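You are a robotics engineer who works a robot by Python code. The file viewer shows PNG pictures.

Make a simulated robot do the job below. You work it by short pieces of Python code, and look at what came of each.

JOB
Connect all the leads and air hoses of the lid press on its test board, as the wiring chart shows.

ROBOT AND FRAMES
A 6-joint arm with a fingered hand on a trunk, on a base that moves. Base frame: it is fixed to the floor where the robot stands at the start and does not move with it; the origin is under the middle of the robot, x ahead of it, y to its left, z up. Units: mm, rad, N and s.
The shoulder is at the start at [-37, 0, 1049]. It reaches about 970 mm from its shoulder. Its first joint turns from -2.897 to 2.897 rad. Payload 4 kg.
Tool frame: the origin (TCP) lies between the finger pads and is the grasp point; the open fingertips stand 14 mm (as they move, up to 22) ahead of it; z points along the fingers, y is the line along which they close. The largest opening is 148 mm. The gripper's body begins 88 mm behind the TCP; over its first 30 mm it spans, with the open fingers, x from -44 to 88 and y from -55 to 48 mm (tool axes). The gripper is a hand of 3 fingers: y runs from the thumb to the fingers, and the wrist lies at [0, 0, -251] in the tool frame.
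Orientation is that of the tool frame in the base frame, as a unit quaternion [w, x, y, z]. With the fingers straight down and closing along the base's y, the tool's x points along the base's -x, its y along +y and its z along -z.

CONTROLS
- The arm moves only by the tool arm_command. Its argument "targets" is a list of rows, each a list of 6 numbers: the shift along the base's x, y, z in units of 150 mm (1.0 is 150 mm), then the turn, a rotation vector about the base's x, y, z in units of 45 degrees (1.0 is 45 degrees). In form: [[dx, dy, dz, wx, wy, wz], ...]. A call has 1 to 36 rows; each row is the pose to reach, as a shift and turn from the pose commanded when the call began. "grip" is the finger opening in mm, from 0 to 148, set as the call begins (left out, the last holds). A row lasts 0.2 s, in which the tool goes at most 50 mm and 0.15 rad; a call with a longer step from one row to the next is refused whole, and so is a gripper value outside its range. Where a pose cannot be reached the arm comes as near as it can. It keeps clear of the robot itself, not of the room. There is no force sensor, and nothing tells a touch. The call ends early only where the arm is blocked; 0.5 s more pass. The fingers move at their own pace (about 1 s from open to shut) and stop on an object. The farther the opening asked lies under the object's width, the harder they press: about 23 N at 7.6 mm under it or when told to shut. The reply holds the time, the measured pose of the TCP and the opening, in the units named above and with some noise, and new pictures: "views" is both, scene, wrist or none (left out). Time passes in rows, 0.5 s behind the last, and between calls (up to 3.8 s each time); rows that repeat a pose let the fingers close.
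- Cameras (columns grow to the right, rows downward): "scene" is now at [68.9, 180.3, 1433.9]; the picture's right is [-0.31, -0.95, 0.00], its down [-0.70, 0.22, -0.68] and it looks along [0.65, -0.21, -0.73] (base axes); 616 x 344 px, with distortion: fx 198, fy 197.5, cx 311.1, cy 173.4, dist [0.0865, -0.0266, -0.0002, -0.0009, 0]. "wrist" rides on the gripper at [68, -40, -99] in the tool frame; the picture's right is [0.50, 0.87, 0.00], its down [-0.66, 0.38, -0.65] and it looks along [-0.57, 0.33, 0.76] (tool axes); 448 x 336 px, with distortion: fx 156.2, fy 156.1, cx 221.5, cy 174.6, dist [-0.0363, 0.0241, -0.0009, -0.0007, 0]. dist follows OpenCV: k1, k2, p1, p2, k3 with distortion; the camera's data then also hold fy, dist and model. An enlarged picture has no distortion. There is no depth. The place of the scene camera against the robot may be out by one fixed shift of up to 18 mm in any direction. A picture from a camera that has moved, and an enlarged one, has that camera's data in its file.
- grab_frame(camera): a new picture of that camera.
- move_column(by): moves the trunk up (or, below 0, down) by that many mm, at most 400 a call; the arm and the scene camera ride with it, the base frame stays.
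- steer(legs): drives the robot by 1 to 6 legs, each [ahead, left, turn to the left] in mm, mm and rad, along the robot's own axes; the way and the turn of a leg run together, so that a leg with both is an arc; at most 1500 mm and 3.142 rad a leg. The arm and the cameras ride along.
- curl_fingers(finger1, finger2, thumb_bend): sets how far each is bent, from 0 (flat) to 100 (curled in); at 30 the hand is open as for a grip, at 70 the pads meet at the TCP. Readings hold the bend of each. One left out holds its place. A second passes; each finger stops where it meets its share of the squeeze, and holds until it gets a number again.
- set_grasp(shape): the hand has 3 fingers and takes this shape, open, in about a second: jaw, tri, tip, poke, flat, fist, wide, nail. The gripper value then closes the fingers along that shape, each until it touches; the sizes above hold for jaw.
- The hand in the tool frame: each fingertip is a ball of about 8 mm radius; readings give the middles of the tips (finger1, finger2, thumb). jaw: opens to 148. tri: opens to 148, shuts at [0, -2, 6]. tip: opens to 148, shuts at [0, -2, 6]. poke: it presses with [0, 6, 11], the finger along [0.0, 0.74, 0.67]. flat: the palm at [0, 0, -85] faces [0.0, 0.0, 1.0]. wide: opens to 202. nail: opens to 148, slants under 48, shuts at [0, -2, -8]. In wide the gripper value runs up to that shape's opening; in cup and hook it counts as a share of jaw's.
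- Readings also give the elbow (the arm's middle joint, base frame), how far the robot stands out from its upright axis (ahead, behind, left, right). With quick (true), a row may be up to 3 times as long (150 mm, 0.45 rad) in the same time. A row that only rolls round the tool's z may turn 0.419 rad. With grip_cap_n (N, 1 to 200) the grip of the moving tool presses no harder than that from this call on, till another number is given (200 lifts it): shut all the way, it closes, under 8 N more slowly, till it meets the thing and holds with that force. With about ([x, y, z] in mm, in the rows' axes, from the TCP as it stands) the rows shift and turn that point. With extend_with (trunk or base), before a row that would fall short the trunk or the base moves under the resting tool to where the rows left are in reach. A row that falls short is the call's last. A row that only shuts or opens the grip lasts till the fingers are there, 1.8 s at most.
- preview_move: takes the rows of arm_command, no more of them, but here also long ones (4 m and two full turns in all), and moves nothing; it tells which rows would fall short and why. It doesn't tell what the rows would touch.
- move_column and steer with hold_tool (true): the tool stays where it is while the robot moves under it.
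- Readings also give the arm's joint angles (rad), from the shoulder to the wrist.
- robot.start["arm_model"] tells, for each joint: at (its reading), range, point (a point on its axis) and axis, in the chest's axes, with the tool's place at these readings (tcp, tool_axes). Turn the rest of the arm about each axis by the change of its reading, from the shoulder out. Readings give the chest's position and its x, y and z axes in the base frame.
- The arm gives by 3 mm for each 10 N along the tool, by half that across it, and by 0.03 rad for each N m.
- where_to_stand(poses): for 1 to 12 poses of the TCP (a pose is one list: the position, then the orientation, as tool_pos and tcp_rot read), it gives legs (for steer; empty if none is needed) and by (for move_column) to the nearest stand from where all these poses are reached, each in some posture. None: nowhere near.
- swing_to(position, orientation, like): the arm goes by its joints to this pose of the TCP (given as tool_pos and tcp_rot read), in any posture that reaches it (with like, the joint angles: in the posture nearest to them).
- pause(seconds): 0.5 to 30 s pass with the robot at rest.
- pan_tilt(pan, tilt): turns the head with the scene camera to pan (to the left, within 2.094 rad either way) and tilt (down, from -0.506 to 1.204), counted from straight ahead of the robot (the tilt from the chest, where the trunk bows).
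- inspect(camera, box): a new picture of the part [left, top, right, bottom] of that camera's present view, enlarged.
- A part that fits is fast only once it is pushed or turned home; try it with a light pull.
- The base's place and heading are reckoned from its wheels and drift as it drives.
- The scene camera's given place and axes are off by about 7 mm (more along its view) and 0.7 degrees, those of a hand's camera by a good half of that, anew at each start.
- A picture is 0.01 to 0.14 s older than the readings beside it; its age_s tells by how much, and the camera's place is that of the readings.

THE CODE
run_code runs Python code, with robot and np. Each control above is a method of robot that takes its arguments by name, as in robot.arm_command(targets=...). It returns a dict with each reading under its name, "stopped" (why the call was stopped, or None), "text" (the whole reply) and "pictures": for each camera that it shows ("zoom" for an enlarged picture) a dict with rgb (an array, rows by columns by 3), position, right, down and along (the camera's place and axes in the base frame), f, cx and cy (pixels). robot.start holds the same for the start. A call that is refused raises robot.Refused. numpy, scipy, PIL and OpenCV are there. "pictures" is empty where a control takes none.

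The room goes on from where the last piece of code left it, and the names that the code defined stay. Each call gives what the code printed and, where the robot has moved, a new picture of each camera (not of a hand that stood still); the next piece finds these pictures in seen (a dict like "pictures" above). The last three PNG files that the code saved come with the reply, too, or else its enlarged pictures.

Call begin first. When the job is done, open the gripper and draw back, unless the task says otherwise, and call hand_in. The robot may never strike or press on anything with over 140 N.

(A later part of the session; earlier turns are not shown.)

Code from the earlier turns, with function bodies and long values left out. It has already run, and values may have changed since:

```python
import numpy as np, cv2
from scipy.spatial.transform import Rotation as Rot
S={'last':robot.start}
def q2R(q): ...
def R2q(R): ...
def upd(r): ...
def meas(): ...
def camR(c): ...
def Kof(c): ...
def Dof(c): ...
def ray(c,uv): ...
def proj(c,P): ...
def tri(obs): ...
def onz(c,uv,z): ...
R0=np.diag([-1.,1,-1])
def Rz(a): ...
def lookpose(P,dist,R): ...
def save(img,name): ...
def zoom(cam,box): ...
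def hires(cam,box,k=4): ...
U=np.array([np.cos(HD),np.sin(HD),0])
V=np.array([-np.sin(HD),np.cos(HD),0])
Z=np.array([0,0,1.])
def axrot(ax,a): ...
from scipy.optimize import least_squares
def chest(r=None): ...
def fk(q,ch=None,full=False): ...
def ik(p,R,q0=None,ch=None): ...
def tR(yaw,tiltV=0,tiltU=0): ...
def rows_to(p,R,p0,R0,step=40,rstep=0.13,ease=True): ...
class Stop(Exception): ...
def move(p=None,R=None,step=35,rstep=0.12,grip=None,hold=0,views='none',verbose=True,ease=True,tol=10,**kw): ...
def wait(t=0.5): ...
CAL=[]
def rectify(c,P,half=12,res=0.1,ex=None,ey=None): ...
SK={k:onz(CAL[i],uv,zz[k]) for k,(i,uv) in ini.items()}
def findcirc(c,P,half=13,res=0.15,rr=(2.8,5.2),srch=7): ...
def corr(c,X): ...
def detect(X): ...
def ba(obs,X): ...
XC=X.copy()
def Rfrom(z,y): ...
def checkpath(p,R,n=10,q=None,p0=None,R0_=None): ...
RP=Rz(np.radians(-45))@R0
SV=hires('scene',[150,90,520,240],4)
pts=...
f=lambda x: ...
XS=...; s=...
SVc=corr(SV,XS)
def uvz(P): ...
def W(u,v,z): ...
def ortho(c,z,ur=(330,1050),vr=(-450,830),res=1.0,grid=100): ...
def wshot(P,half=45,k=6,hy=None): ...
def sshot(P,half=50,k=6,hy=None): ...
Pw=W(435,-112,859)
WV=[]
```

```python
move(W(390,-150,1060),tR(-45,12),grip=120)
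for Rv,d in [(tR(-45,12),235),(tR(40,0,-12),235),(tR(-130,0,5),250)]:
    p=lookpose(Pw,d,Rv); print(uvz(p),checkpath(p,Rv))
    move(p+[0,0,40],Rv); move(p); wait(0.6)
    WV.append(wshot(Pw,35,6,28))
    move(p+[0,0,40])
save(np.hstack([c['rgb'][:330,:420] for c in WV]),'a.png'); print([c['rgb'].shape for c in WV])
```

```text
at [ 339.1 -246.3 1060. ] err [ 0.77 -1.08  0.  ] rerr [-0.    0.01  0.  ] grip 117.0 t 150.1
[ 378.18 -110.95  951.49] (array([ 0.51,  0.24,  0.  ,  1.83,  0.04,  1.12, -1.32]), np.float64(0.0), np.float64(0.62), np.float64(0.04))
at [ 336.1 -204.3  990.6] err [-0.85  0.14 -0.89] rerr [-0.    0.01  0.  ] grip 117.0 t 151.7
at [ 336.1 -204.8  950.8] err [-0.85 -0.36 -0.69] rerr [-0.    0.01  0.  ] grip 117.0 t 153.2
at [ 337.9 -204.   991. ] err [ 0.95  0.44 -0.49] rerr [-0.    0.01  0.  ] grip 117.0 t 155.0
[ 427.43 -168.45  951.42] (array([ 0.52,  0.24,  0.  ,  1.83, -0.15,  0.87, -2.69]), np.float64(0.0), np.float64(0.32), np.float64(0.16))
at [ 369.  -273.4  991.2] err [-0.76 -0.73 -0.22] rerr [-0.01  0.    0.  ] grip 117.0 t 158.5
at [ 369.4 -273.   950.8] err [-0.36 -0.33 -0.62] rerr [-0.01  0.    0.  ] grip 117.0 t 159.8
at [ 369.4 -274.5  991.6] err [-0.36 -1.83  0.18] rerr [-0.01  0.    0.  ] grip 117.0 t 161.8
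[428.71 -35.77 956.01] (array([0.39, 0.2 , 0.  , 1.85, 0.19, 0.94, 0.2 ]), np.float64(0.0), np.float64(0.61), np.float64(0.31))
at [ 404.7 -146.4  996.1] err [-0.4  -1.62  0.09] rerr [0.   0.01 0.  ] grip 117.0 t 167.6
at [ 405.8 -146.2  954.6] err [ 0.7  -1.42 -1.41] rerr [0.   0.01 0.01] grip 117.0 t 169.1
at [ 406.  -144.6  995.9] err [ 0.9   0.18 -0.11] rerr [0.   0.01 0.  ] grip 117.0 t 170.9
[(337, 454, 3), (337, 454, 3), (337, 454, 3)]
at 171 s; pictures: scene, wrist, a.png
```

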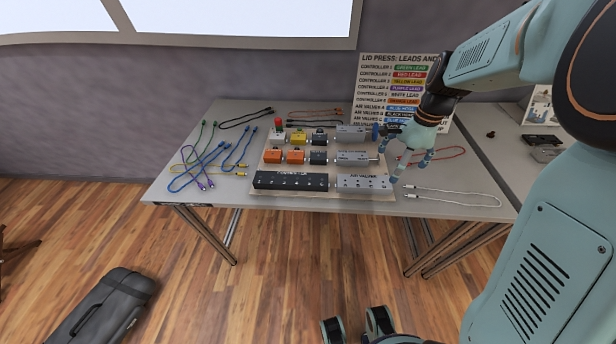

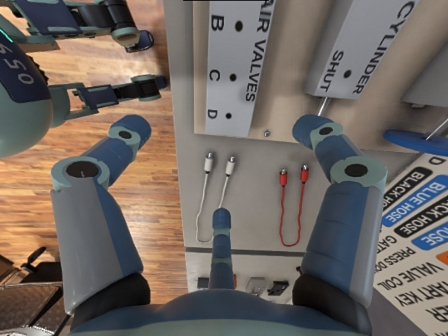

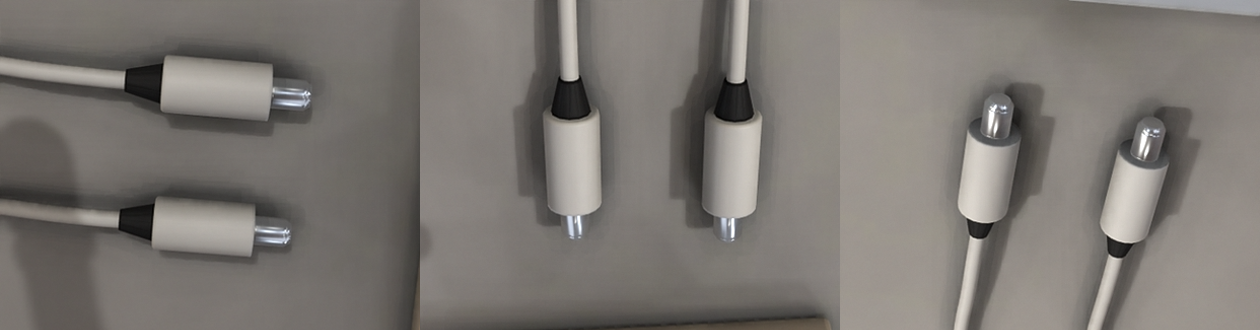

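```python
LEAD=dict(Lb=27.,Rb=7.5,Lp=9.7,Rp=3.9,Lr=9.,Rr0=5.,Rr1=3.)
def pp(c,Xw):
    Xc=(np.atleast_2d(Xw)-c['position'])@camR(c); return np.c_[c['f']*Xc[:,0]/Xc[:,2]+c['cx'],c['f']*Xc[:,1]/Xc[:,2]+c['cy']]
def unit(v): v=np.array(v,float); return v/np.linalg.norm(v)
def contour(c,P,a,d,vis=None):
    # returns 3D pts, tangents, part ids ; fixed count
    o=c['position']-P; so=o@a; e1=o-so*a; D=np.linalg.norm(e1); e1/=D; e2=np.cross(a,e1)
    pts=[];tan=[];part=[]
    def side(s0,s1,r0,r1,n,pid):
        for t in np.linspace(0.08,0.92,n):
            s=s0+(s1-s0)*t;r=r0+(r1-r0)*t;k=(r1-r0)/(s1-s0)
            cs=np.clip((r+k*(so-s))/D,-0.95,0.95);sn=np.sqrt(1-cs*cs)
            for sg in (1,-1):
                n_=cs*e1+sg*sn*e2;pts.append(P+s*a+r*n_);tan.append(a+k*n_);part.append(pid)
    def arc(s,r,t0,t1,n,pid):
        for t in np.linspace(t0,t1,n):
            pts.append(P+s*a+r*(np.cos(t)*e1+np.sin(t)*e2));tan.append(-np.sin(t)*e1+np.cos(t)*e2);part.append(pid)
    side(-d['Lb'],0,d['Rb'],d['Rb'],14,0)
    arc(0,d['Rb']-0.15,-1.2,1.2,11,1)
    arc(-d['Lb'],d['Rb']-0.15,-1.2,1.2,11,2)
    side(0.5,d['Lp']-2,d['Rp'],d['Rp'],5,3)
    arc(d['Lp']-0.3,d['Rp']-1.3,-0.8,0.8,3,4); arc(d['Lp']-0.3,d['Rp']-1.3,np.pi-0.8,np.pi+0.8,3,5)
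    side(-d['Lb']-d['Lr'],-d['Lb'],d['Rr1'],d['Rr0'],5,6)
    arc(-d['Lb']-d['Lr'],d['Rr1'],-0.9,0.9,4,7)
    arc(-d['Lb'],d['Rb']-0.15,1.75,2.2,3,8); arc(-d['Lb'],d['Rb']-0.15,-2.2,-1.75,3,8)
    arc(0,d['Rb']-0.15,1.75,2.3,3,9); arc(0,d['Rb']-0.15,-2.3,-1.75,3,9)
    pts=np.array(pts);part=np.array(part)
    if vis is None: return pts
    ok=np.ones(len(pts),bool)
    ok[part==4]=so<d['Lp']; ok[part==5]=so>=d['Lp']; ok[part==8]=so<-d['Lb']; ok[part==9]=so>0
    ts=np.linspace(0.6,25,30)
    dirs=c['position']-pts;dirs/=np.linalg.norm(dirs,axis=1)[:,None]
    Q=pts[:,None,:]+ts[None,:,None]*dirs[:,None,:]-P; s=Q@a; r=np.linalg.norm(Q-s[...,None]*a,axis=2)
    ok&=~((s<-0.2)&(s>-d['Lb']+0.2)&(r<d['Rb']-0.3)).any(1)
    for (cen,rad) in vis:
        t=np.maximum(((cen-pts)*dirs).sum(1),0); ok&=np.linalg.norm(pts+t[:,None]*dirs-cen,axis=1)>rad
    return pts,np.array(tan),part,ok
def edges(c,P,a,d,rng,occ=()):
    pts,tan,part,ok=contour(c,P,a,d,occ); uv=pp(c,pts); t2=pp(c,pts+0.1*tan)-uv; t2/=np.linalg.norm(t2,axis=1)[:,None]; n=np.c_[-t2[:,1],t2[:,0]]
    if 'sm' not in c: c['sm']=cv2.GaussianBlur(np.sqrt(c['rgb'].astype(np.float32)+5)*16,(0,0),0.9)
    sc=c['f']/np.linalg.norm(P-c['position']); R_=max(2.0,rng*sc); ks=np.arange(-R_,R_+0.01,0.25)
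    prof=0
    for o in (-1.5,0,1.5):
        q=uv[:,None,:]+ks[None,:,None]*n[:,None,:]+o*t2[:,None,:]
        prof=prof+cv2.remap(c['sm'],q[...,0].astype(np.float32),q[...,1].astype(np.float32),cv2.INTER_CUBIC,borderMode=cv2.BORDER_REPLICATE)/3
    g=np.linalg.norm(np.gradient(prof,axis=1),axis=2)*4; gw=g*np.exp(-0.5*(ks/R_)**2)
    j=gw.argmax(1); st=g[np.arange(len(j)),j]
    h,w=c['rgb'].shape[:2]
    ok&=(j>0)&(j<len(ks)-1)&(st>2.5)&(uv[:,0]>3)&(uv[:,0]<w-3)&(uv[:,1]>3)&(uv[:,1]<h-3)
    wt=np.minimum(st/10,1)*ok*np.where(np.isin(part,(4,5)),0.4,1)*np.where(np.isin(part,(3,6,7)),0.7,1)
    return uv+ks[j][:,None]*n,n,wt,sc
def fitplug(cams,P,a,d,free=(),rngs=(3,2,1.2,0.8,0.6),occ=(),prior=None,cw=None):
    P=np.array(P,float);a=unit(a);d=dict(d);cw=cw or [1]*len(cams)
    for rng in rngs:
        E=[edges(c,P,a,d,rng,occ) for c in cams]
        b1=unit(np.cross(a,[0.3,0.2,1] if abs(a[2])<0.8 else [1,0,0]));b2=np.cross(a,b1)
        def un(x):
            dd=dict(d)
            for i,k in enumerate(free): dd[k]=d[k]+x[5+i]
            return P+x[:3],unit(a+(x[3]*b1+x[4]*b2)/20),dd
        def f(x):
            P_,a_,dd=un(x);out=[((pp(c,contour(c,P_,a_,dd))-e[0])*e[1]).sum(1)*e[2]/e[3]*w for c,e,w in zip(cams,E,cw)]
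            out.append(x*0.01)
            if prior: out.append(np.atleast_1d(prior(P_,a_)))
            return np.concatenate(out)
        s=least_squares(f,np.zeros(5+len(free)),loss='cauchy',f_scale=max(0.12,rng*0.15),max_nfev=15)
        P,a,d=un(s.x)
    info=[]
    for c,e in zip(cams,E):
        r=((pp(c,contour(c,P,a,d))-e[0])*e[1]).sum(1)/e[3]; m=e[2]>0.2; info.append((int(m.sum()),int((np.abs(r[m])<0.3).sum())))
    return P,a,d,info
def overlay(c,plugs,d,occ=(),crop=None,size=420,marks=()):
    cen=pp(c,plugs[0][0]-8*plugs[0][1])[0]; sc=c['f']/np.linalg.norm(plugs[0][0]-c['position'])
    if crop is None: M=np.array([[1.,0,0],[0,1,0]]);sz=c['rgb'].shape[1::-1]
    else: k=size/(2*crop*sc); M=np.array([[k,0,size/2-k*cen[0]],[0,k,size/2-k*cen[1]]]);sz=(size,size)
    im=cv2.warpAffine(c['rgb'],M,sz,flags=cv2.INTER_CUBIC)
    for P,a in plugs:
        pts,tan,part,ok=contour(c,P,a,d,occ)
        for q in pp(c,pts[ok])@M[:,:2].T+M[:,2]: cv2.circle(im,(int(q[0]*8),int(q[1]*8)),8,(0,255,0),-1,cv2.LINE_AA,3)
    for m in marks:
        for q in pp(c,m)@M[:,:2].T+M[:,2]: cv2.circle(im,(int(q[0]*8),int(q[1]*8)),8,(255,0,255),-1,cv2.LINE_AA,3)
    return im
ims=[];WP=[]
for f0,f1 in [((272,93),(161,85)),((254,230),(153,222))]:
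    P=onz(WV[0],f0,859);a=unit(P-onz(WV[0],f1,859))
    P,a,d,info=fitplug(WV,P,a,LEAD); P,a,d,info=fitplug(WV,P,a,LEAD,free=list(LEAD),rngs=(1.2,0.8,0.6,0.5))
    print(uvz(P),uvz(a),{k:round(v,2) for k,v in d.items()},info); WP.append((P,a))
    ims.append(np.hstack([overlay(c,[(P,a)],d,crop=32) for c in WV]))
save(np.vstack(ims),'a.png')
```

```text
[ 414.67 -100.19  858.51] [0.08 1.   0.03] {'Lb': np.float64(27.85), 'Rb': np.float64(6.96), 'Lp': np.float64(7.89), 'Rp': np.float64(3.77), 'Lr': np.float64(9.14), 'Rr0': np.float64(4.92), 'Rr1': np.float64(2.74)} [(68, 67), (71, 62), (57, 30)]
[ 454.46 -104.33  859.44] [0.09 0.99 0.05] {'Lb': np.float64(27.28), 'Rb': np.float64(6.94), 'Lp': np.float64(8.41), 'Rp': np.float64(4.38), 'Lr': np.float64(9.25), 'Rr0': np.float64(4.47), 'Rr1': np.float64(2.41)} [(71, 56), (73, 63), (65, 32)]
at 171 s; pictures: a.png
```

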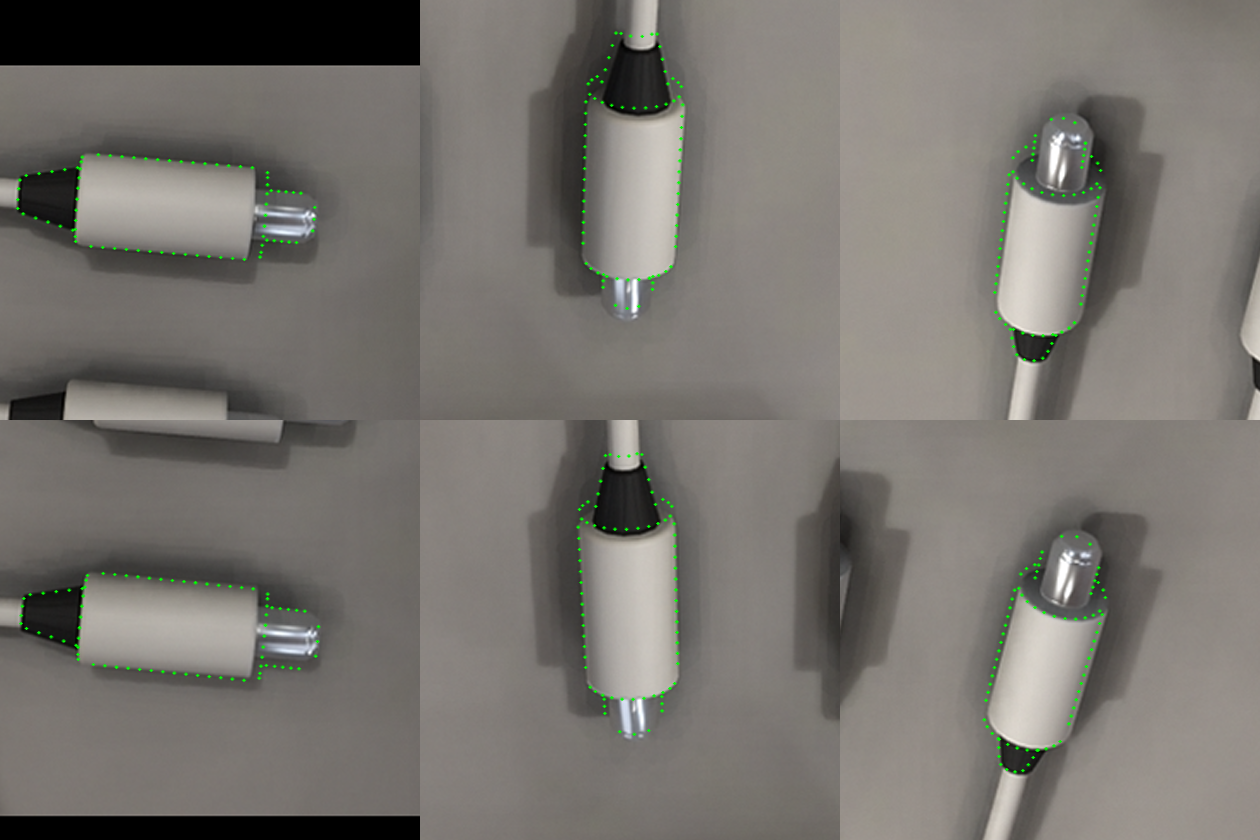

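```python
LEAD=dict(Lb=26.,Rb=7.1,Lp=9.5,Rp=3.75,Lr=9.,Rr0=4.8,Rr1=2.8)
flat=lambda z:(lambda P,a:[(P[2]-z)*20,a[2]*400])
ims=[];PO=[]
for (P0,a0) in WP:
    row=[]
    for i,c in enumerate(WV):
        a=unit(a0*[1,1,0]);P=P0-1.0*a
        P,a,d,info=fitplug([c],P,a,LEAD,prior=flat(859),rngs=(2.5,2,1.5,1,0.7))
        P,a,d,info=fitplug([c],P,a,LEAD,prior=flat(859),free=['Lb','Rb','Lp','Rp','Lr'],rngs=(1,0.7,0.6))
        print(i,uvz(P-d['Lb']/2*a),uvz(a),{k:round(float(v),2) for k,v in d.items()},info)
        row.append(overlay(c,[(P,a)],d,crop=32)); PO.append((i,pp(c,P-d['Lb']/2*a)[0]))
    ims.append(np.hstack(row))
save(np.vstack(ims),'a.png')
print(uvz(tri([(WV[i],uv) for i,uv in PO[:3]])[0]),tri([(WV[i],uv) for i,uv in PO[:3]])[1],uvz(tri([(WV[i],uv) for i,uv in PO[3:]])[0]))
```

```text
0 [ 413.07 -115.11  859.  ] [0.09 1.   0.  ] {'Lb': 25.92, 'Rb': 6.91, 'Lp': 9.7, 'Rp': 3.77, 'Lr': 8.96, 'Rr0': 4.8, 'Rr1': 2.8} [(77, 77)]
1 [ 413.57 -113.67  859.  ] [0.09 1.   0.  ] {'Lb': 26.22, 'Rb': 6.95, 'Lp': 8.72, 'Rp': 3.75, 'Lr': 9.06, 'Rr0': 4.8, 'Rr1': 2.8} [(74, 64)]
2 [ 414.25 -114.24  859.  ] [0.09 1.   0.  ] {'Lb': 25.49, 'Rb': 6.97, 'Lp': 10.38, 'Rp': 3.8, 'Lr': 9.08, 'Rr0': 4.8, 'Rr1': 2.8} [(78, 74)]
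0 [ 452.78 -118.77  859.  ] [0.09 1.   0.  ] {'Lb': 26.0, 'Rb': 6.86, 'Lp': 9.72, 'Rp': 3.73, 'Lr': 8.88, 'Rr0': 4.8, 'Rr1': 2.8} [(76, 75)]
1 [ 453.24 -117.35  859.  ] [0.09 1.   0.  ] {'Lb': 26.32, 'Rb': 6.9, 'Lp': 8.76, 'Rp': 3.75, 'Lr': 8.99, 'Rr0': 4.8, 'Rr1': 2.8} [(73, 69)]
2 [ 453.87 -117.95  859.  ] [0.09 1.   0.  ] {'Lb': 25.61, 'Rb': 6.92, 'Lp': 10.38, 'Rp': 3.79, 'Lr': 9.07, 'Rr0': 4.8, 'Rr1': 2.8} [(79, 76)]
[ 413.66 -114.43  859.  ] [0.88, 0.67, 0.6] [ 453.32 -118.08  859.05]
at 171 s; pictures: a.png
```

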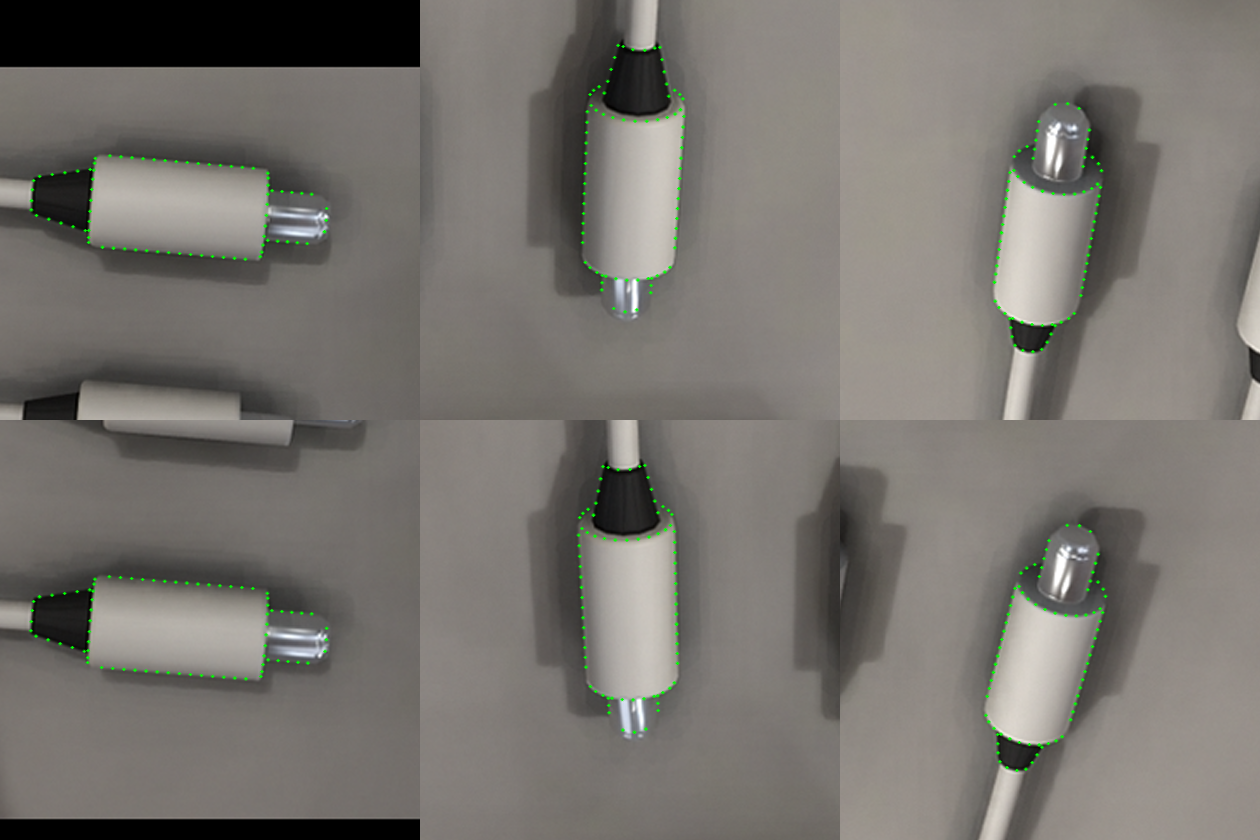

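```python
LEAD=dict(Lb=26.,Rb=6.95,Lp=10.,Rp=3.75,Lr=9.,Rr0=4.8,Rr1=2.8); ZT=852.
def curl(f1=None,f2=None,th=None,v=True):
    a={}
    if f1 is not None: a['finger1']=float(f1)
    if f2 is not None: a['finger2']=float(f2)
    if th is not None: a['thumb_bend']=float(th)
    r=upd(robot.curl_fingers(**a))
    if v: print('curl',f1,f2,th,'->',r['bend'],r['fingertips'],r['grip_width'],r['stopped'])
    return r
for b in [55,60,62,63,64,65,66,68,62]: curl(b,b,30)
curl(45,45)
for b in [0,15,45,55,60,65,70,75,80,90,100,30]: curl(th=b)
```

```text
curl 55 55 30 -> [54.0, 55.0, 33.0] [[32.3, 17.7, 5.7], [-31.0, 18.0, 5.2], [-0.2, -79.3, 7.0]] 88.0 None
curl 60 60 30 -> [60.0, 60.0, 31.0] [[23.7, 12.7, 6.6], [-23.0, 13.2, 6.6], [0.5, -86.2, 5.3]] 87.2 None
curl 62 62 30 -> [62.0, 62.0, 31.0] [[19.8, 11.1, 5.7], [-19.8, 12.0, 5.8], [0.5, -86.2, 5.3]] 84.9 None
curl 63 63 30 -> [63.0, 63.0, 31.0] [[18.0, 9.7, 6.0], [-17.5, 10.6, 6.3], [0.5, -86.2, 5.3]] 83.6 None
curl 64 64 30 -> [64.0, 64.0, 31.0] [[16.0, 9.1, 5.2], [-16.5, 9.5, 6.1], [0.5, -86.2, 5.3]] 81.9 None
curl 65 65 30 -> [65.0, 65.0, 31.0] [[14.4, 9.6, 6.0], [-14.6, 7.5, 5.8], [0.5, -86.2, 5.3]] 81.2 None
curl 66 66 30 -> [66.0, 66.0, 31.0] [[14.6, 7.8, 6.1], [-12.9, 7.0, 6.0], [0.5, -86.2, 5.3]] 79.8 None
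curl 68 68 30 -> [68.0, 68.0, 31.0] [[9.4, 6.4, 5.4], [-10.2, 5.6, 6.1], [0.5, -86.2, 5.3]] 77.9 None
curl 62 62 30 -> [62.0, 62.0, 31.0] [[19.6, 9.9, 6.4], [-19.0, 10.3, 5.7], [0.5, -86.2, 5.3]] 84.4 None
curl 45 45 None -> [45.0, 45.0, 31.0] [[47.3, 27.2, 5.3], [-46.9, 27.0, 5.6], [0.5, -86.2, 5.3]] 107.3 None
curl None None 0 -> [45.0, 45.0, 14.0] [[47.3, 27.2, 5.3], [-46.9, 27.0, 5.6], [-0.1, -113.5, -14.4]] 134.5 None
curl None None 15 -> [45.0, 45.0, 31.0] [[47.3, 27.2, 5.3], [-46.9, 27.0, 5.6], [-0.4, -99.8, -4.1]] 120.6 None
curl None None 45 -> [45.0, 45.0, 42.0] [[47.3, 27.2, 5.3], [-46.9, 27.0, 5.6], [-0.5, -65.2, 8.3]] 88.3 None
curl None None 55 -> [45.0, 45.0, 55.0] [[47.3, 27.2, 5.3], [-46.9, 27.0, 5.6], [-0.9, -35.8, 6.3]] 63.4 None
curl None None 60 -> [45.0, 45.0, 60.0] [[47.3, 27.2, 5.3], [-46.9, 27.0, 5.6], [0.3, -27.0, 5.9]] 56.3 None
curl None None 65 -> [45.0, 45.0, 65.0] [[47.3, 27.2, 5.3], [-46.9, 27.0, 5.6], [0.4, -17.0, 6.3]] 49.3 None
curl None None 70 -> [45.0, 45.0, 70.0] [[47.3, 27.2, 5.3], [-46.9, 27.0, 5.6], [-0.4, -7.3, 5.5]] 43.8 None
curl None None 75 -> [45.0, 45.0, 75.0] [[47.3, 27.2, 5.3], [-46.9, 27.0, 5.6], [0.3, 0.3, 0.5]] 38.8 None
curl None None 80 -> [45.0, 45.0, 84.0] [[47.3, 27.2, 5.3], [-46.9, 27.0, 5.6], [0.2, 9.6, -8.9]] 37.1 None
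curl None None 90 -> [45.0, 45.0, 95.0] [[47.3, 27.2, 5.3], [-46.9, 27.0, 5.6], [0.0, 21.6, -26.4]] 42.2 None
curl None None 100 -> [45.0, 45.0, 100.0] [[47.3, 27.2, 5.3], [-46.9, 27.0, 5.6], [0.0, 27.9, -40.8]] 50.5 None
curl None None 30 -> [45.0, 45.0, 63.0] [[47.3, 27.2, 5.3], [-46.9, 27.0, 5.6], [0.0, -40.0, 14.7]] 67.4 None
at 194 s; pictures: scene, wrist
```

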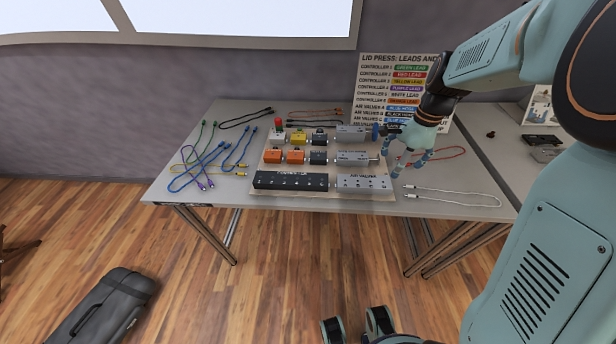

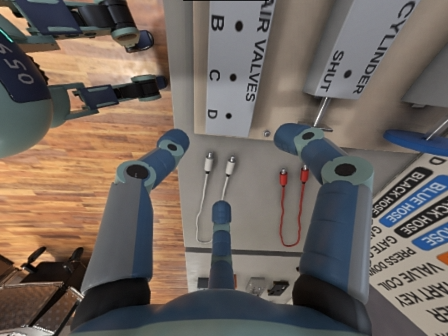

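```python
def Rpick(a,th):
    a=unit(np.array(a)*[1,1,0]);t=np.radians(th)
    return Rfrom(-np.cos(t)*Z+np.sin(t)*a,-np.cos(t)*a-np.sin(t)*Z)
G=np.array([0,8.6,6.])
def gpos(): return S['p']+S['R']@G
def gmove(g,R=None,**kw):
    R=S['R'] if R is None else R
    return move(np.array(g)-R@G,R,**kw)
a=unit(W(0.09,1,0)); Pf=W(413.66,-114.43,859)+13*a
Rp=Rpick(a,55); g=Pf-16*a
print(checkpath(g+[0,0,60]-Rp@G,Rp)); print(ik(g-Rp@G,Rp))
curl(50,50,100);curl(50,50,100);curl(62,62,100)
```

```text
(array([0.9 , 0.6 , 0.  , 1.7 , 0.89, 1.5 , 0.54]), np.float64(0.0), np.float64(0.5), np.float64(0.09))
(array([0.89, 0.71, 0.  , 1.7 , 0.91, 1.43, 0.46]), np.float64(1.4827853091974406e-15), np.float64(0.5814759063869004))
curl 50 50 100 -> [50.0, 50.0, 100.0] [[38.7, 23.3, 6.0], [-39.9, 23.7, 6.3], [0.2, 26.8, -31.0]] 38.5 None
curl 50 50 100 -> [50.0, 50.0, 100.0] [[38.7, 23.3, 6.0], [-39.9, 23.7, 6.3], [0.1, 28.0, -39.0]] 45.3 None
curl 62 62 100 -> [61.0, 61.0, 100.0] [[21.3, 12.0, 5.9], [-20.7, 12.4, 6.7], [0.0, 28.1, -37.9]] 37.0 None
at 197 s; pictures: scene, wrist
```

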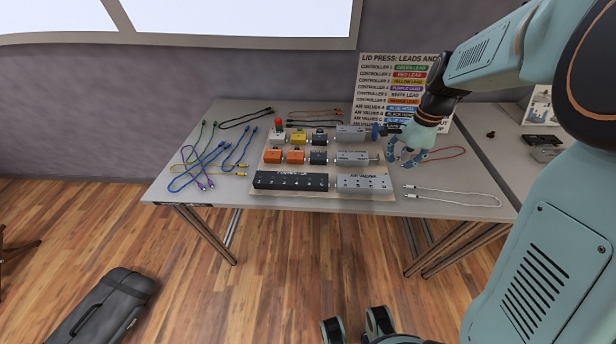

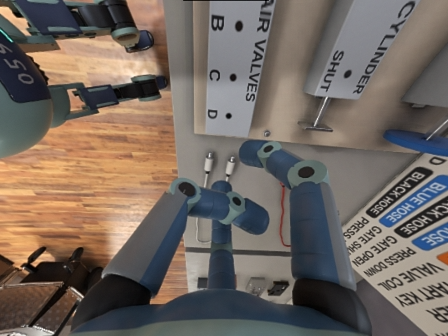

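```python
gmove(g+[0,0,110],Rp); gmove(g+[0,0,25]); r=wait(0.6); print(r['fingertips'])
c=wshot(Pf-8*a,60,6,45)
P,a1,_,info=fitplug([c],Pf,a,LEAD,prior=flat(859)); print(uvz(P),uvz(Pf),uvz(a1),info)
def tips(r=None):
    r=r or S['last']; pm,Rm=np.array(r['tool_pos']),q2R(r['tcp_rot']); return pm+np.array(r['fingertips'])@Rm.T
def ring(cen,rad,c,n=40):
    v=unit(cen-c['position']);e1=unit(np.cross(v,[0.1,0.2,1]));e2=np.cross(v,e1);t=np.linspace(0,2*np.pi,n,endpoint=False)
    return cen+rad*(np.outer(np.cos(t),e1)+np.outer(np.sin(t),e2))
save(overlay(c,[(P,a1)],LEAD,marks=[ring(t,8,c) for t in tips()]),'a.png')
```

```text
at [ 369.4 -221.4  980.6] err [ 0.08 -1.67  1.11] rerr [ 0.01 -0.   -0.  ] grip 36.5 t 201.0
at [ 369.6 -219.8  892.6] err [ 0.28 -0.07 -1.89] rerr [ 0.01 -0.   -0.  ] grip 36.4 t 202.6
[[19.4, 11.3, 6.3], [-20.0, 11.7, 6.1], [0.0, 28.1, -37.9]]
[ 416.19 -103.35  859.  ] [ 414.83 -101.48  859.  ] [0.1 1.  0. ] [(68, 49)]
at 203 s; pictures: scene, wrist, a.png
```

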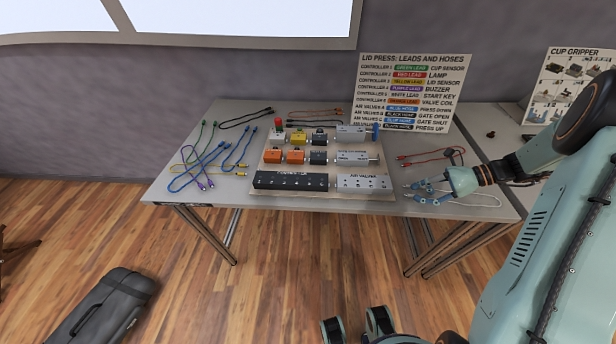

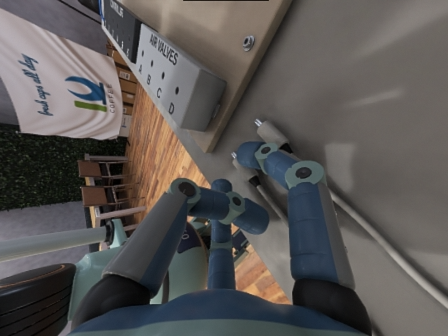

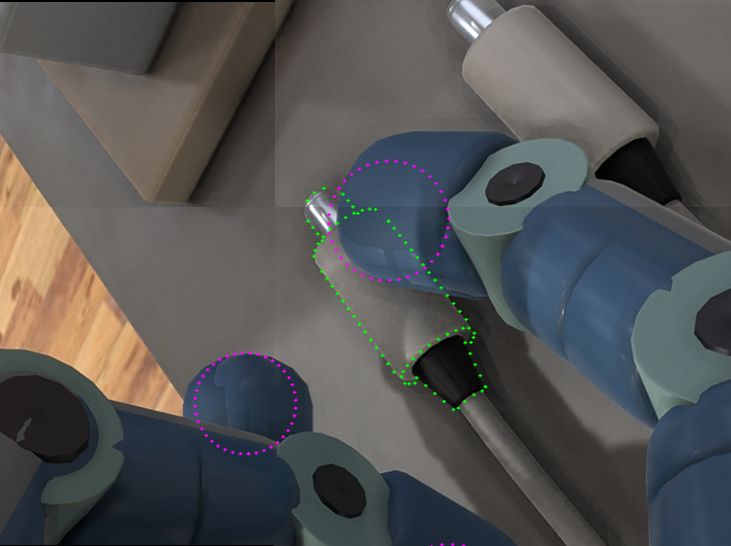

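```python
for dz in [10,6,4]:
    r=gmove(g+[0,0,dz],hold=1); print(dz,r['fingertips'],[uvz(t) for t in tips()[:2]])
c=wshot(Pf-8*a,60,6,45)
P,a1,_,info=fitplug([c],Pf,a,LEAD,prior=flat(859)); print(uvz(P),uvz(Pf),uvz(a1),info)
save(overlay(c,[(P,a1)],LEAD,marks=[ring(t,8,c) for t in tips()]),'a.png')
c=sshot(g,40,6); save(c['rgb'],'b.png')
```

```text
at [ 369.7 -220.   878. ] err [ 0.38 -0.27 -1.49] rerr [ 0.01 -0.   -0.  ] grip 36.5 t 204.4
10 [[19.4, 11.3, 6.3], [-20.0, 11.7, 6.1], [0.0, 28.1, -37.9]] [array([ 433.07, -120.56,  865.17]), array([ 393.8 , -117.38,  864.86])]
at [ 369.3 -220.7  873.3] err [-0.02 -0.97 -2.19] rerr [ 0.01 -0.   -0.  ] grip 36.5 t 205.1
6 [[19.2, 10.9, 5.5], [-20.0, 11.7, 6.1], [0.0, 28.1, -37.9]] [array([ 432.62, -121.73,  861.24]), array([ 393.59, -118.14,  860.17])]
at [ 369.2 -218.3  872.6] err [-0.12  1.43 -0.89] rerr [ 0.01 -0.   -0.  ] grip 36.3 t 205.8
4 [[19.2, 10.9, 5.5], [-20.0, 11.7, 6.1], [0.0, 28.1, -37.9]] [array([ 431.91, -119.44,  860.54]), array([ 392.87, -115.85,  859.47])]
[ 416.01 -104.44  859.  ] [ 414.83 -101.48  859.  ] [0.09 1.   0.  ] [(74, 61)]
at 206 s; pictures: scene, wrist, a.png, b.png
```

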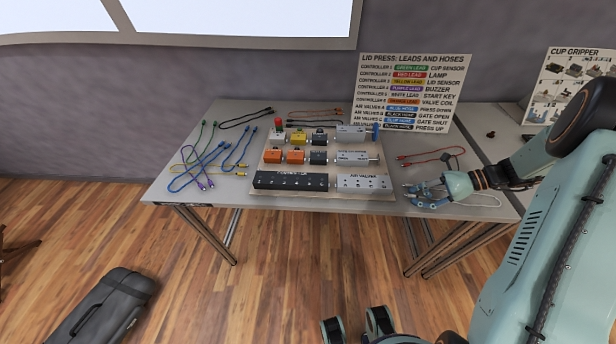

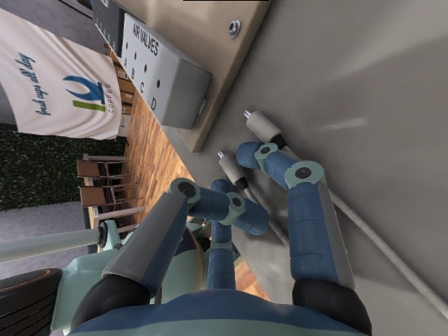

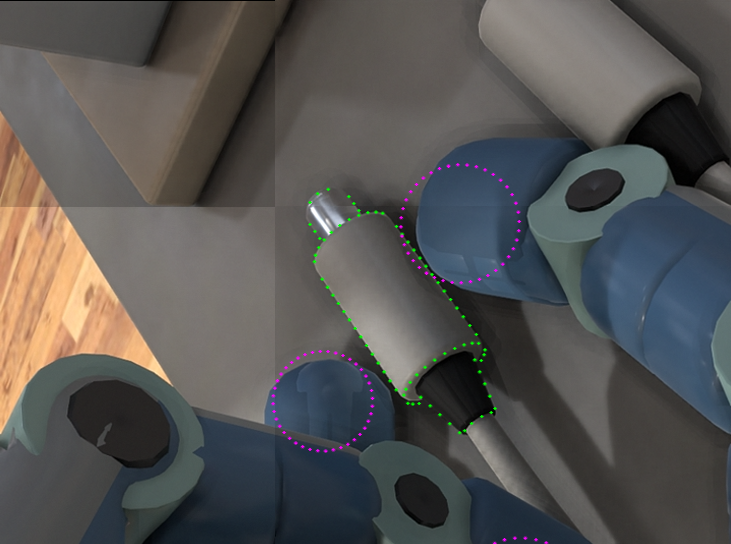

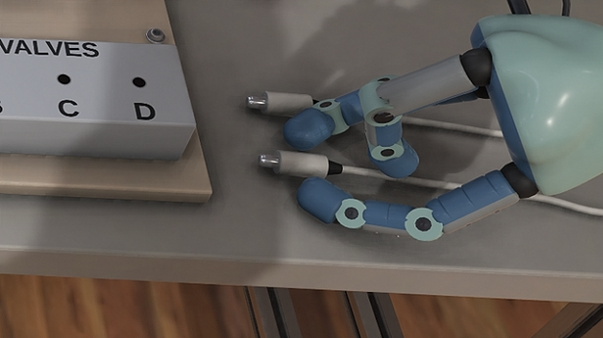

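```python
P,a1,_,info=fitplug([c0:=wshot(Pf-8*a,60,6,45)],Pf,a,LEAD,prior=lambda P,a:[a[2]*400]); print(uvz(P),uvz(a1),info)
for dz in [3,2,1,0,-1]:
    r=gmove(g+[0,0,dz],hold=1,verbose=False)
    c=wshot(Pf-8*a,35,6,28)
    P,a1,_,info=fitplug([c],Pf,a,LEAD,prior=lambda P,a:[a[2]*400],rngs=(2.5,1.5,1,0.6))
    Pc=(P-c['position'])@camR(c)
    print(dz,meas()[0]-S['p'],r['fingertips'],'plug',uvz(P),'cam z',c['position'][2],'rel',P-c['position'],info,r['joint angles'])
save(overlay(c,[(P,a1)],LEAD,marks=[ring(t,8,c) for t in tips()]),'a.png')
```

```text
[ 415.96 -104.38  858.9 ] [0.09 1.   0.  ] [(76, 62)]
3 [-0.32 -1.37 -0.49] [[19.2, 10.9, 5.5], [-20.0, 11.7, 6.1], [0.0, 28.1, -37.9]] plug [ 415.75 -101.88  857.71] cam z 961.0312543283745 rel [ -41.48   94.48 -103.32] [(73, 62)] [0.888, 0.717, 0.0, 1.689, 0.909, 1.435, 0.466]
2 [-0.42 -1.67 -0.89] [[19.1, 10.7, 5.4], [-19.1, 10.9, 6.3], [0.0, 28.1, -37.9]] plug [ 415.75 -102.89  858.7 ] cam z 961.3295440238436 rel [ -40.74   93.72 -102.63] [(76, 67)] [0.888, 0.717, 0.0, 1.695, 0.911, 1.431, 0.461]
1 [-0.72 -2.17 -0.39] [[20.4, 9.8, 6.2], [-18.7, 9.9, 5.4], [0.0, 28.1, -37.9]] plug [ 415.11 -102.97  858.1 ] cam z 960.2331220155253 rel [ -40.28   94.2  -102.13] [(74, 64)] [0.89, 0.717, 0.0, 1.695, 0.911, 1.431, 0.461]
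0 [-1.02 -2.87  0.31] [[18.4, 8.3, 6.8], [-17.8, 8.5, 7.1], [0.0, 28.1, -37.9]] plug [ 415.14 -103.05  858.33] cam z 960.2343616415767 rel [ -39.97   94.61 -101.91] [(75, 65)] [0.89, 0.719, 0.0, 1.691, 0.909, 1.431, 0.459]
-1 [ 0.58 -1.47  1.71] [[17.2, 9.5, 5.8], [-18.2, 9.1, 5.3], [0.0, 28.1, -37.9]] plug [ 415.6  -103.63  858.31] cam z 960.5390693273994 rel [ -39.88   94.13 -102.23] [(77, 65)] [0.89, 0.719, 0.0, 1.695, 0.913, 1.431, 0.456]
at 210 s; pictures: scene, wrist, a.png
```

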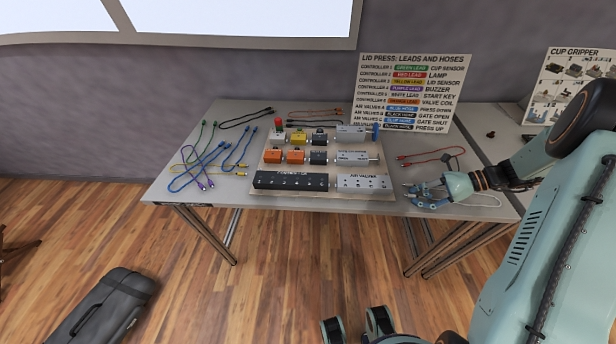

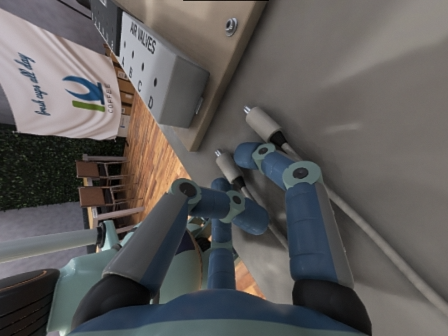

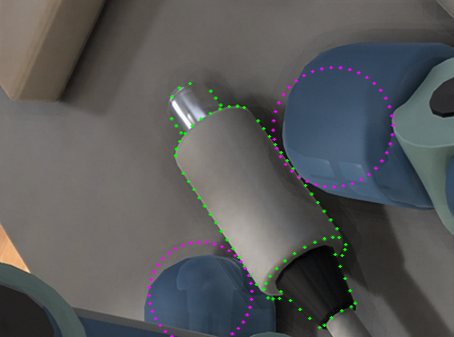

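```python
gmove(g+[0,0,1.0],hold=1)
curl(65,65); curl(72,72)
c1=wshot(Pf-8*a,35,6,28)
r=gmove(g+[0,0,25],step=8,hold=1); print(r['fingertips'],r['bend'])
c2=wshot(Pf-8*a+[0,0,24],35,6,28)
save(np.hstack([c1['rgb'],c2['rgb']]),'a.png')
c=sshot(g+[0,0,15],40,6); save(c['rgb'],'b.png')
```

```text
at [ 368.3 -220.1  871.1] err [-1.02 -0.37  0.61] rerr [ 0.01 -0.   -0.  ] grip 35.7 t 211.2
curl 65 65 None -> [65.0, 65.0, 100.0] [[14.2, 9.7, 4.3], [-14.8, 8.2, 6.1], [0.0, 28.1, -37.9]] 34.9 None
curl 72 72 None -> [66.0, 67.0, 100.0] [[12.8, 3.9, 8.5], [-11.8, 4.2, 6.7], [0.4, 28.4, -39.0]] 38.7 None
at [ 370.4 -219.5  894.1] err [ 1.08  0.23 -0.39] rerr [ 0.01 -0.   -0.  ] grip 40.0 t 215.5
[[12.8, 3.9, 8.5], [-11.8, 4.2, 6.7], [0.1, 28.4, -39.9]] [66.0, 67.0, 100.0]
at 216 s; pictures: scene, wrist, a.png, b.png
```

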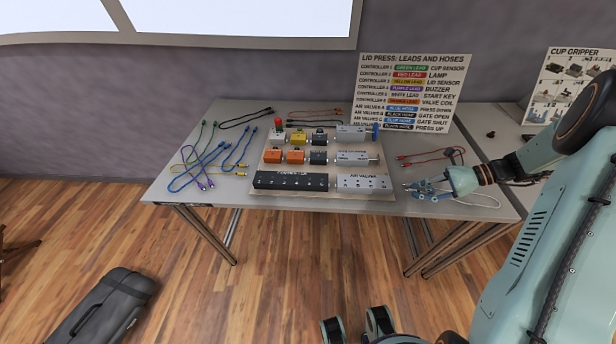

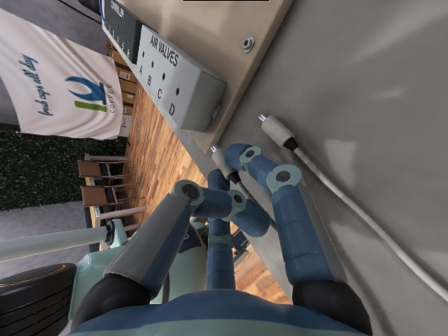

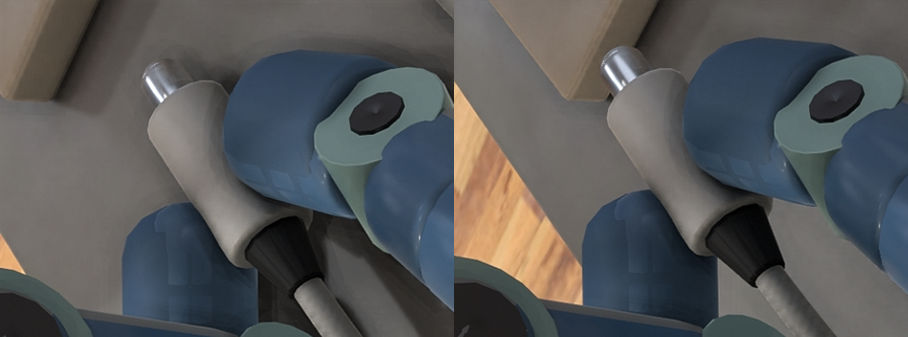

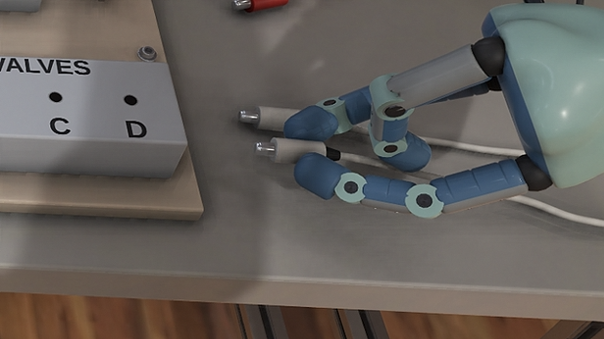

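```python
MS=[(c['tR'].T@(c['position']-c['tp']),c['tR'].T@camR(c)) for c in CAL]
def mount():
    p=np.mean([m[0] for m in MS],0); Rm=Rot.from_matrix(np.array([m[1] for m in MS])).mean().as_matrix()
    c=dict(position=p); c['right'],c['down'],c['along']=Rm.T; return corr(c,XC)
def wshot(P,half=45,k=6,hy=None,tool=False):
    c0=robot.grab_frame(camera='wrist')['pictures']['wrist']; pm,Rm=meas()
    MS.append((Rm.T@(c0['position']-pm),Rm.T@camR(c0)))
    c0=dict(c0,**mount()) if tool else corr(c0,XC)
    uv=proj(c0,P); hy=hy or half*0.75
    return corr(hires('wrist',[uv[0]-half,uv[1]-hy,uv[0]+half,uv[1]+hy],k),XC)
def toolcam(c): return dict(c,**mount())
def fingocc(r=None):
    r=r or S['last']; occ=[]
    for t in np.array(r['fingertips'])[:2]:
        rad=unit([np.sign(t[0])*0.866,0.5,0]); d=0.5*rad-0.866*Z
        for s_,R_ in [(0,8.5),(4,10.3),(9,10.8),(15,10.8),(22,10.5),(32,10)]: occ.append((t+d*s_,R_))
    return occ
# skip the squeezed middle of the body
def edges(c,P,a,d,rng,occ=(),_e=edges if 'edges0' not in globals() else edges0):
    uv,n,wt,sc=_e(c,P,a,d,rng,occ)
    if len(occ):
        pts=contour(c,P,a,d); s=(pts-P)@a; sg=((occ[0][0]+occ[6][0])/2-P)@a
        body=np.arange(len(pts))<28
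        wt=wt*~(body&(np.abs(s-sg)<9))
    return uv,n,wt,sc
edges0=edges.__defaults__[1]
def inhand(d,P0,a0,rngs=(3,2.5,2,1.2,0.8,0.6),c=None):
    c=c or wshot(P0-8*a0,40,6,34,tool=True); ct=toolcam(c); occ=fingocc(); mid=(occ[0][0]+occ[6][0])/2
    def prior(P,a):
        q=P+((mid-P)@a)*a-mid; return [q[0]*1.0,a[0]*8]
    P,a,_,info=fitplug([ct],P0,a0,d,occ=occ,prior=prior,rngs=rngs)
    q=P+((mid-P)@a)*a-mid
    print('in hand P',P,'a',np.round(a,3),'theta %.1f'%np.degrees(np.arctan2(a[2],-a[1])),'grip at s %.1f'%((mid-P)@a),'off',q,info)
    return P,a,overlay(ct,[(P,a)],d,occ,crop=30),c
ah=np.array([0,-np.cos(np.radians(55)),np.sin(np.radians(55))]); Ph=np.array([0,5.5,8])+14*ah
Ph,ah,im1,_=inhand(LEAD,Ph,ah)
gmove(g+[0,0,70])
def Rins(az,ah):
    # tool rotation that turns the held plug straight down, fingers pointing along azimuth az (deg from U, + to the left)
    h=np.cos(np.radians(az))*U+np.sin(np.radians(az))*V
    e=unit(Z-ah*(Z@ah)); A=np.array([ah,e,np.cross(ah,e)]).T; B=np.array([-Z,h,np.cross(-Z,h)]).T
    return B@A.T
for az in [-90,-45,0,45]:
    Ri=Rins(az,ah); print(az,checkpath(W(420,-120,980),Ri))
save(im1,'a.png')
```

```text
in hand P [ 0.58 -3.63 22.25] a [ 0.01 -0.58  0.81] theta 54.4 grip at s -16.4 off [-0.03  1.86  1.33] [(42, 36)]
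at [ 370.  -221.   938.6] err [ 0.68 -1.27 -0.89] rerr [ 0.01 -0.   -0.  ] grip 39.9 t 216.8
-90 (array([ 0.2 ,  0.2 ,  0.  ,  1.91, -0.7 ,  1.03,  2.05]), np.float64(0.0), np.float64(0.6), np.float64(0.22))
-45 (array([ 0.31, -0.03,  0.  ,  2.25, -0.95,  0.44,  1.56]), np.float64(0.0), np.float64(0.31), np.float64(0.47))
0 (array([ 0.65, -0.05,  0.  ,  2.33,  1.2 ,  0.34, -1.45]), np.float64(0.0), np.float64(0.24), np.float64(0.53))
45 (array([ 0.86,  0.15,  0.  ,  2.07,  0.99,  0.94, -2.05]), np.float64(0.0), np.float64(0.5), np.float64(0.35))
at 217 s; pictures: scene, wrist, a.png
```

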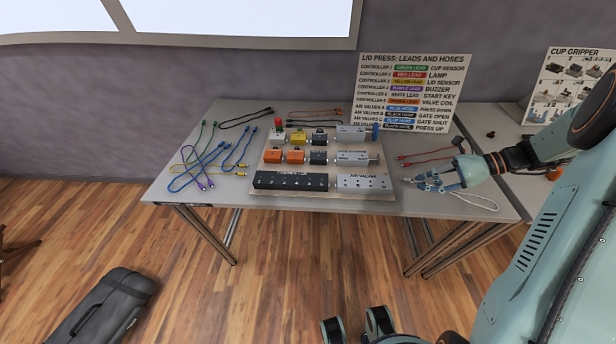

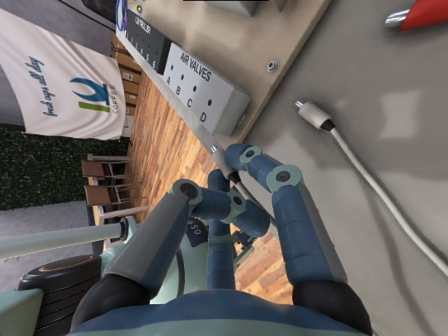

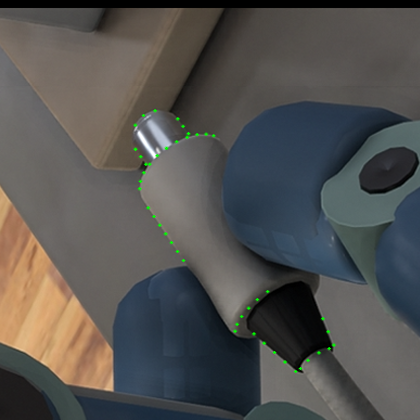

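```python
Ri=Rins(-90,ah)
gmove(W(420,-100,975),Ri); wait(0.5)
Ph,ah,im1,_=inhand(LEAD,Ph,ah,rngs=(2,1.2,0.8,0.6)); save(im1,'a.png')
c=sshot(W(480,-180,890),90,4,50); save(c['rgb'],'b.png')
```

```text
at [ 382.7 -195.2  974.5] err [-0.08 -0.74 -0.37] rerr [-0.   -0.    0.01] grip 39.9 t 221.2
in hand P [ 0.31 -6.64 21.85] a [ 0.05 -0.77  0.63] theta 39.1 grip at s -17.3 off [-1.02  2.7   3.4 ] [(43, 41)]
at 223 s; pictures: scene, wrist, a.png, b.png
```

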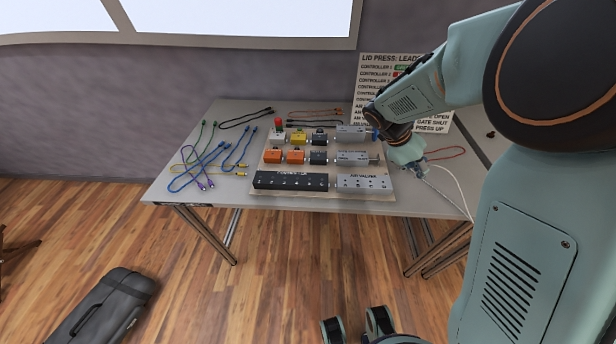

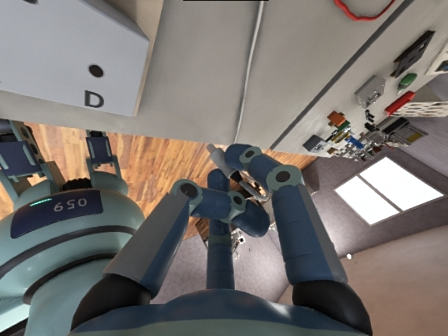

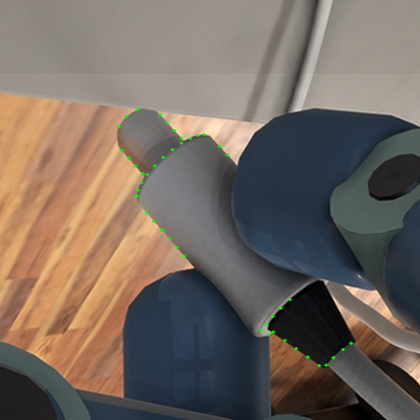

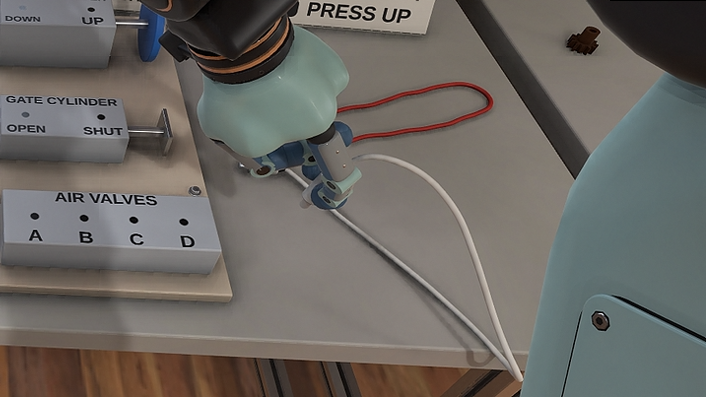

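```python
wait(3); Ph,ah,im1,_=inhand(LEAD,Ph,ah,rngs=(2,1.2,0.8,0.6))
gmove(g+[0,0,70],Rp); wait(0.5)
Ph,ah,im2,_=inhand(LEAD,Ph,ah,rngs=(3,2,1.2,0.8,0.6))
save(np.hstack([im1,im2]),'a.png')
c=sshot(W(480,-200,870),90,4,50); save(c['rgb'],'b.png')
```

```text
in hand P [ 0.2  -6.74 22.1 ] a [ 0.06 -0.78  0.62] theta 38.5 grip at s -17.5 off [-1.23  2.85  3.69] [(43, 42)]
at [ 368.8 -219.6  939.6] err [-0.52  0.13  0.11] rerr [ 0.01 -0.   -0.  ] grip 39.9 t 229.9
in hand P [ 0.45 -6.23 21.59] a [ 0.   -0.72  0.69] theta 43.6 grip at s -17.1 off [-0.02  2.12  2.22] [(42, 38)]
at 230 s; pictures: scene, wrist, a.png, b.png
```

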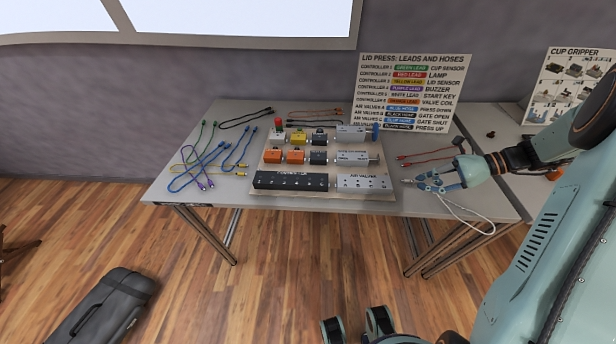

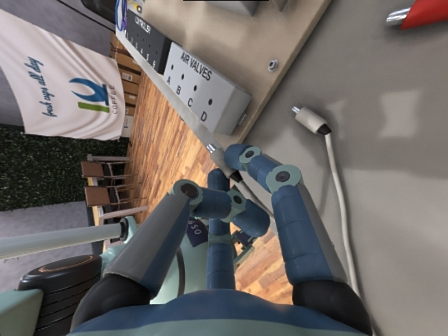

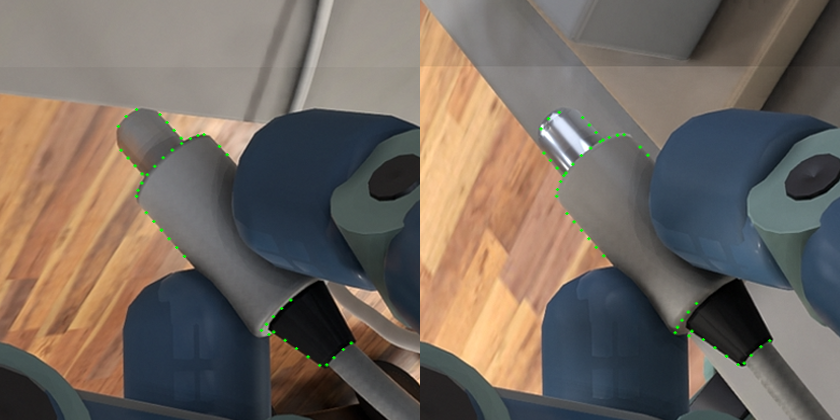

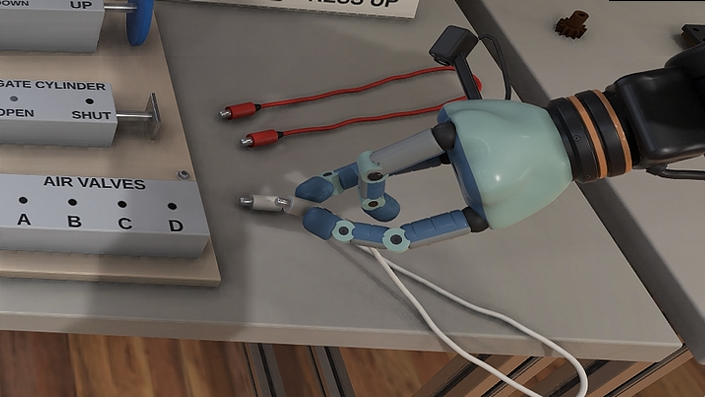

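```python
a2=unit(W(-0.25,1,0)); Rp2=Rpick(a2,48)
print(checkpath(W(430,-125,890)-Rp2@G,Rp2))
gmove(W(425,-130,890),Rp2,step=15,rstep=0.08); wait(0.5)
c=sshot(W(480,-200,870),90,4,50); save(c['rgb'],'b.png')
```

```text
(array([0.8 , 0.72, 0.  , 1.45, 0.66, 1.57, 0.5 ]), np.float64(0.0), np.float64(0.44), np.float64(0.03))
at [ 378.3 -235.   899.5] err [ 0.99 -1.41 -0.91] rerr [ 0.01 -0.01 -0.  ] grip 40.1 t 232.3
at 233 s; pictures: scene, wrist, b.png
```

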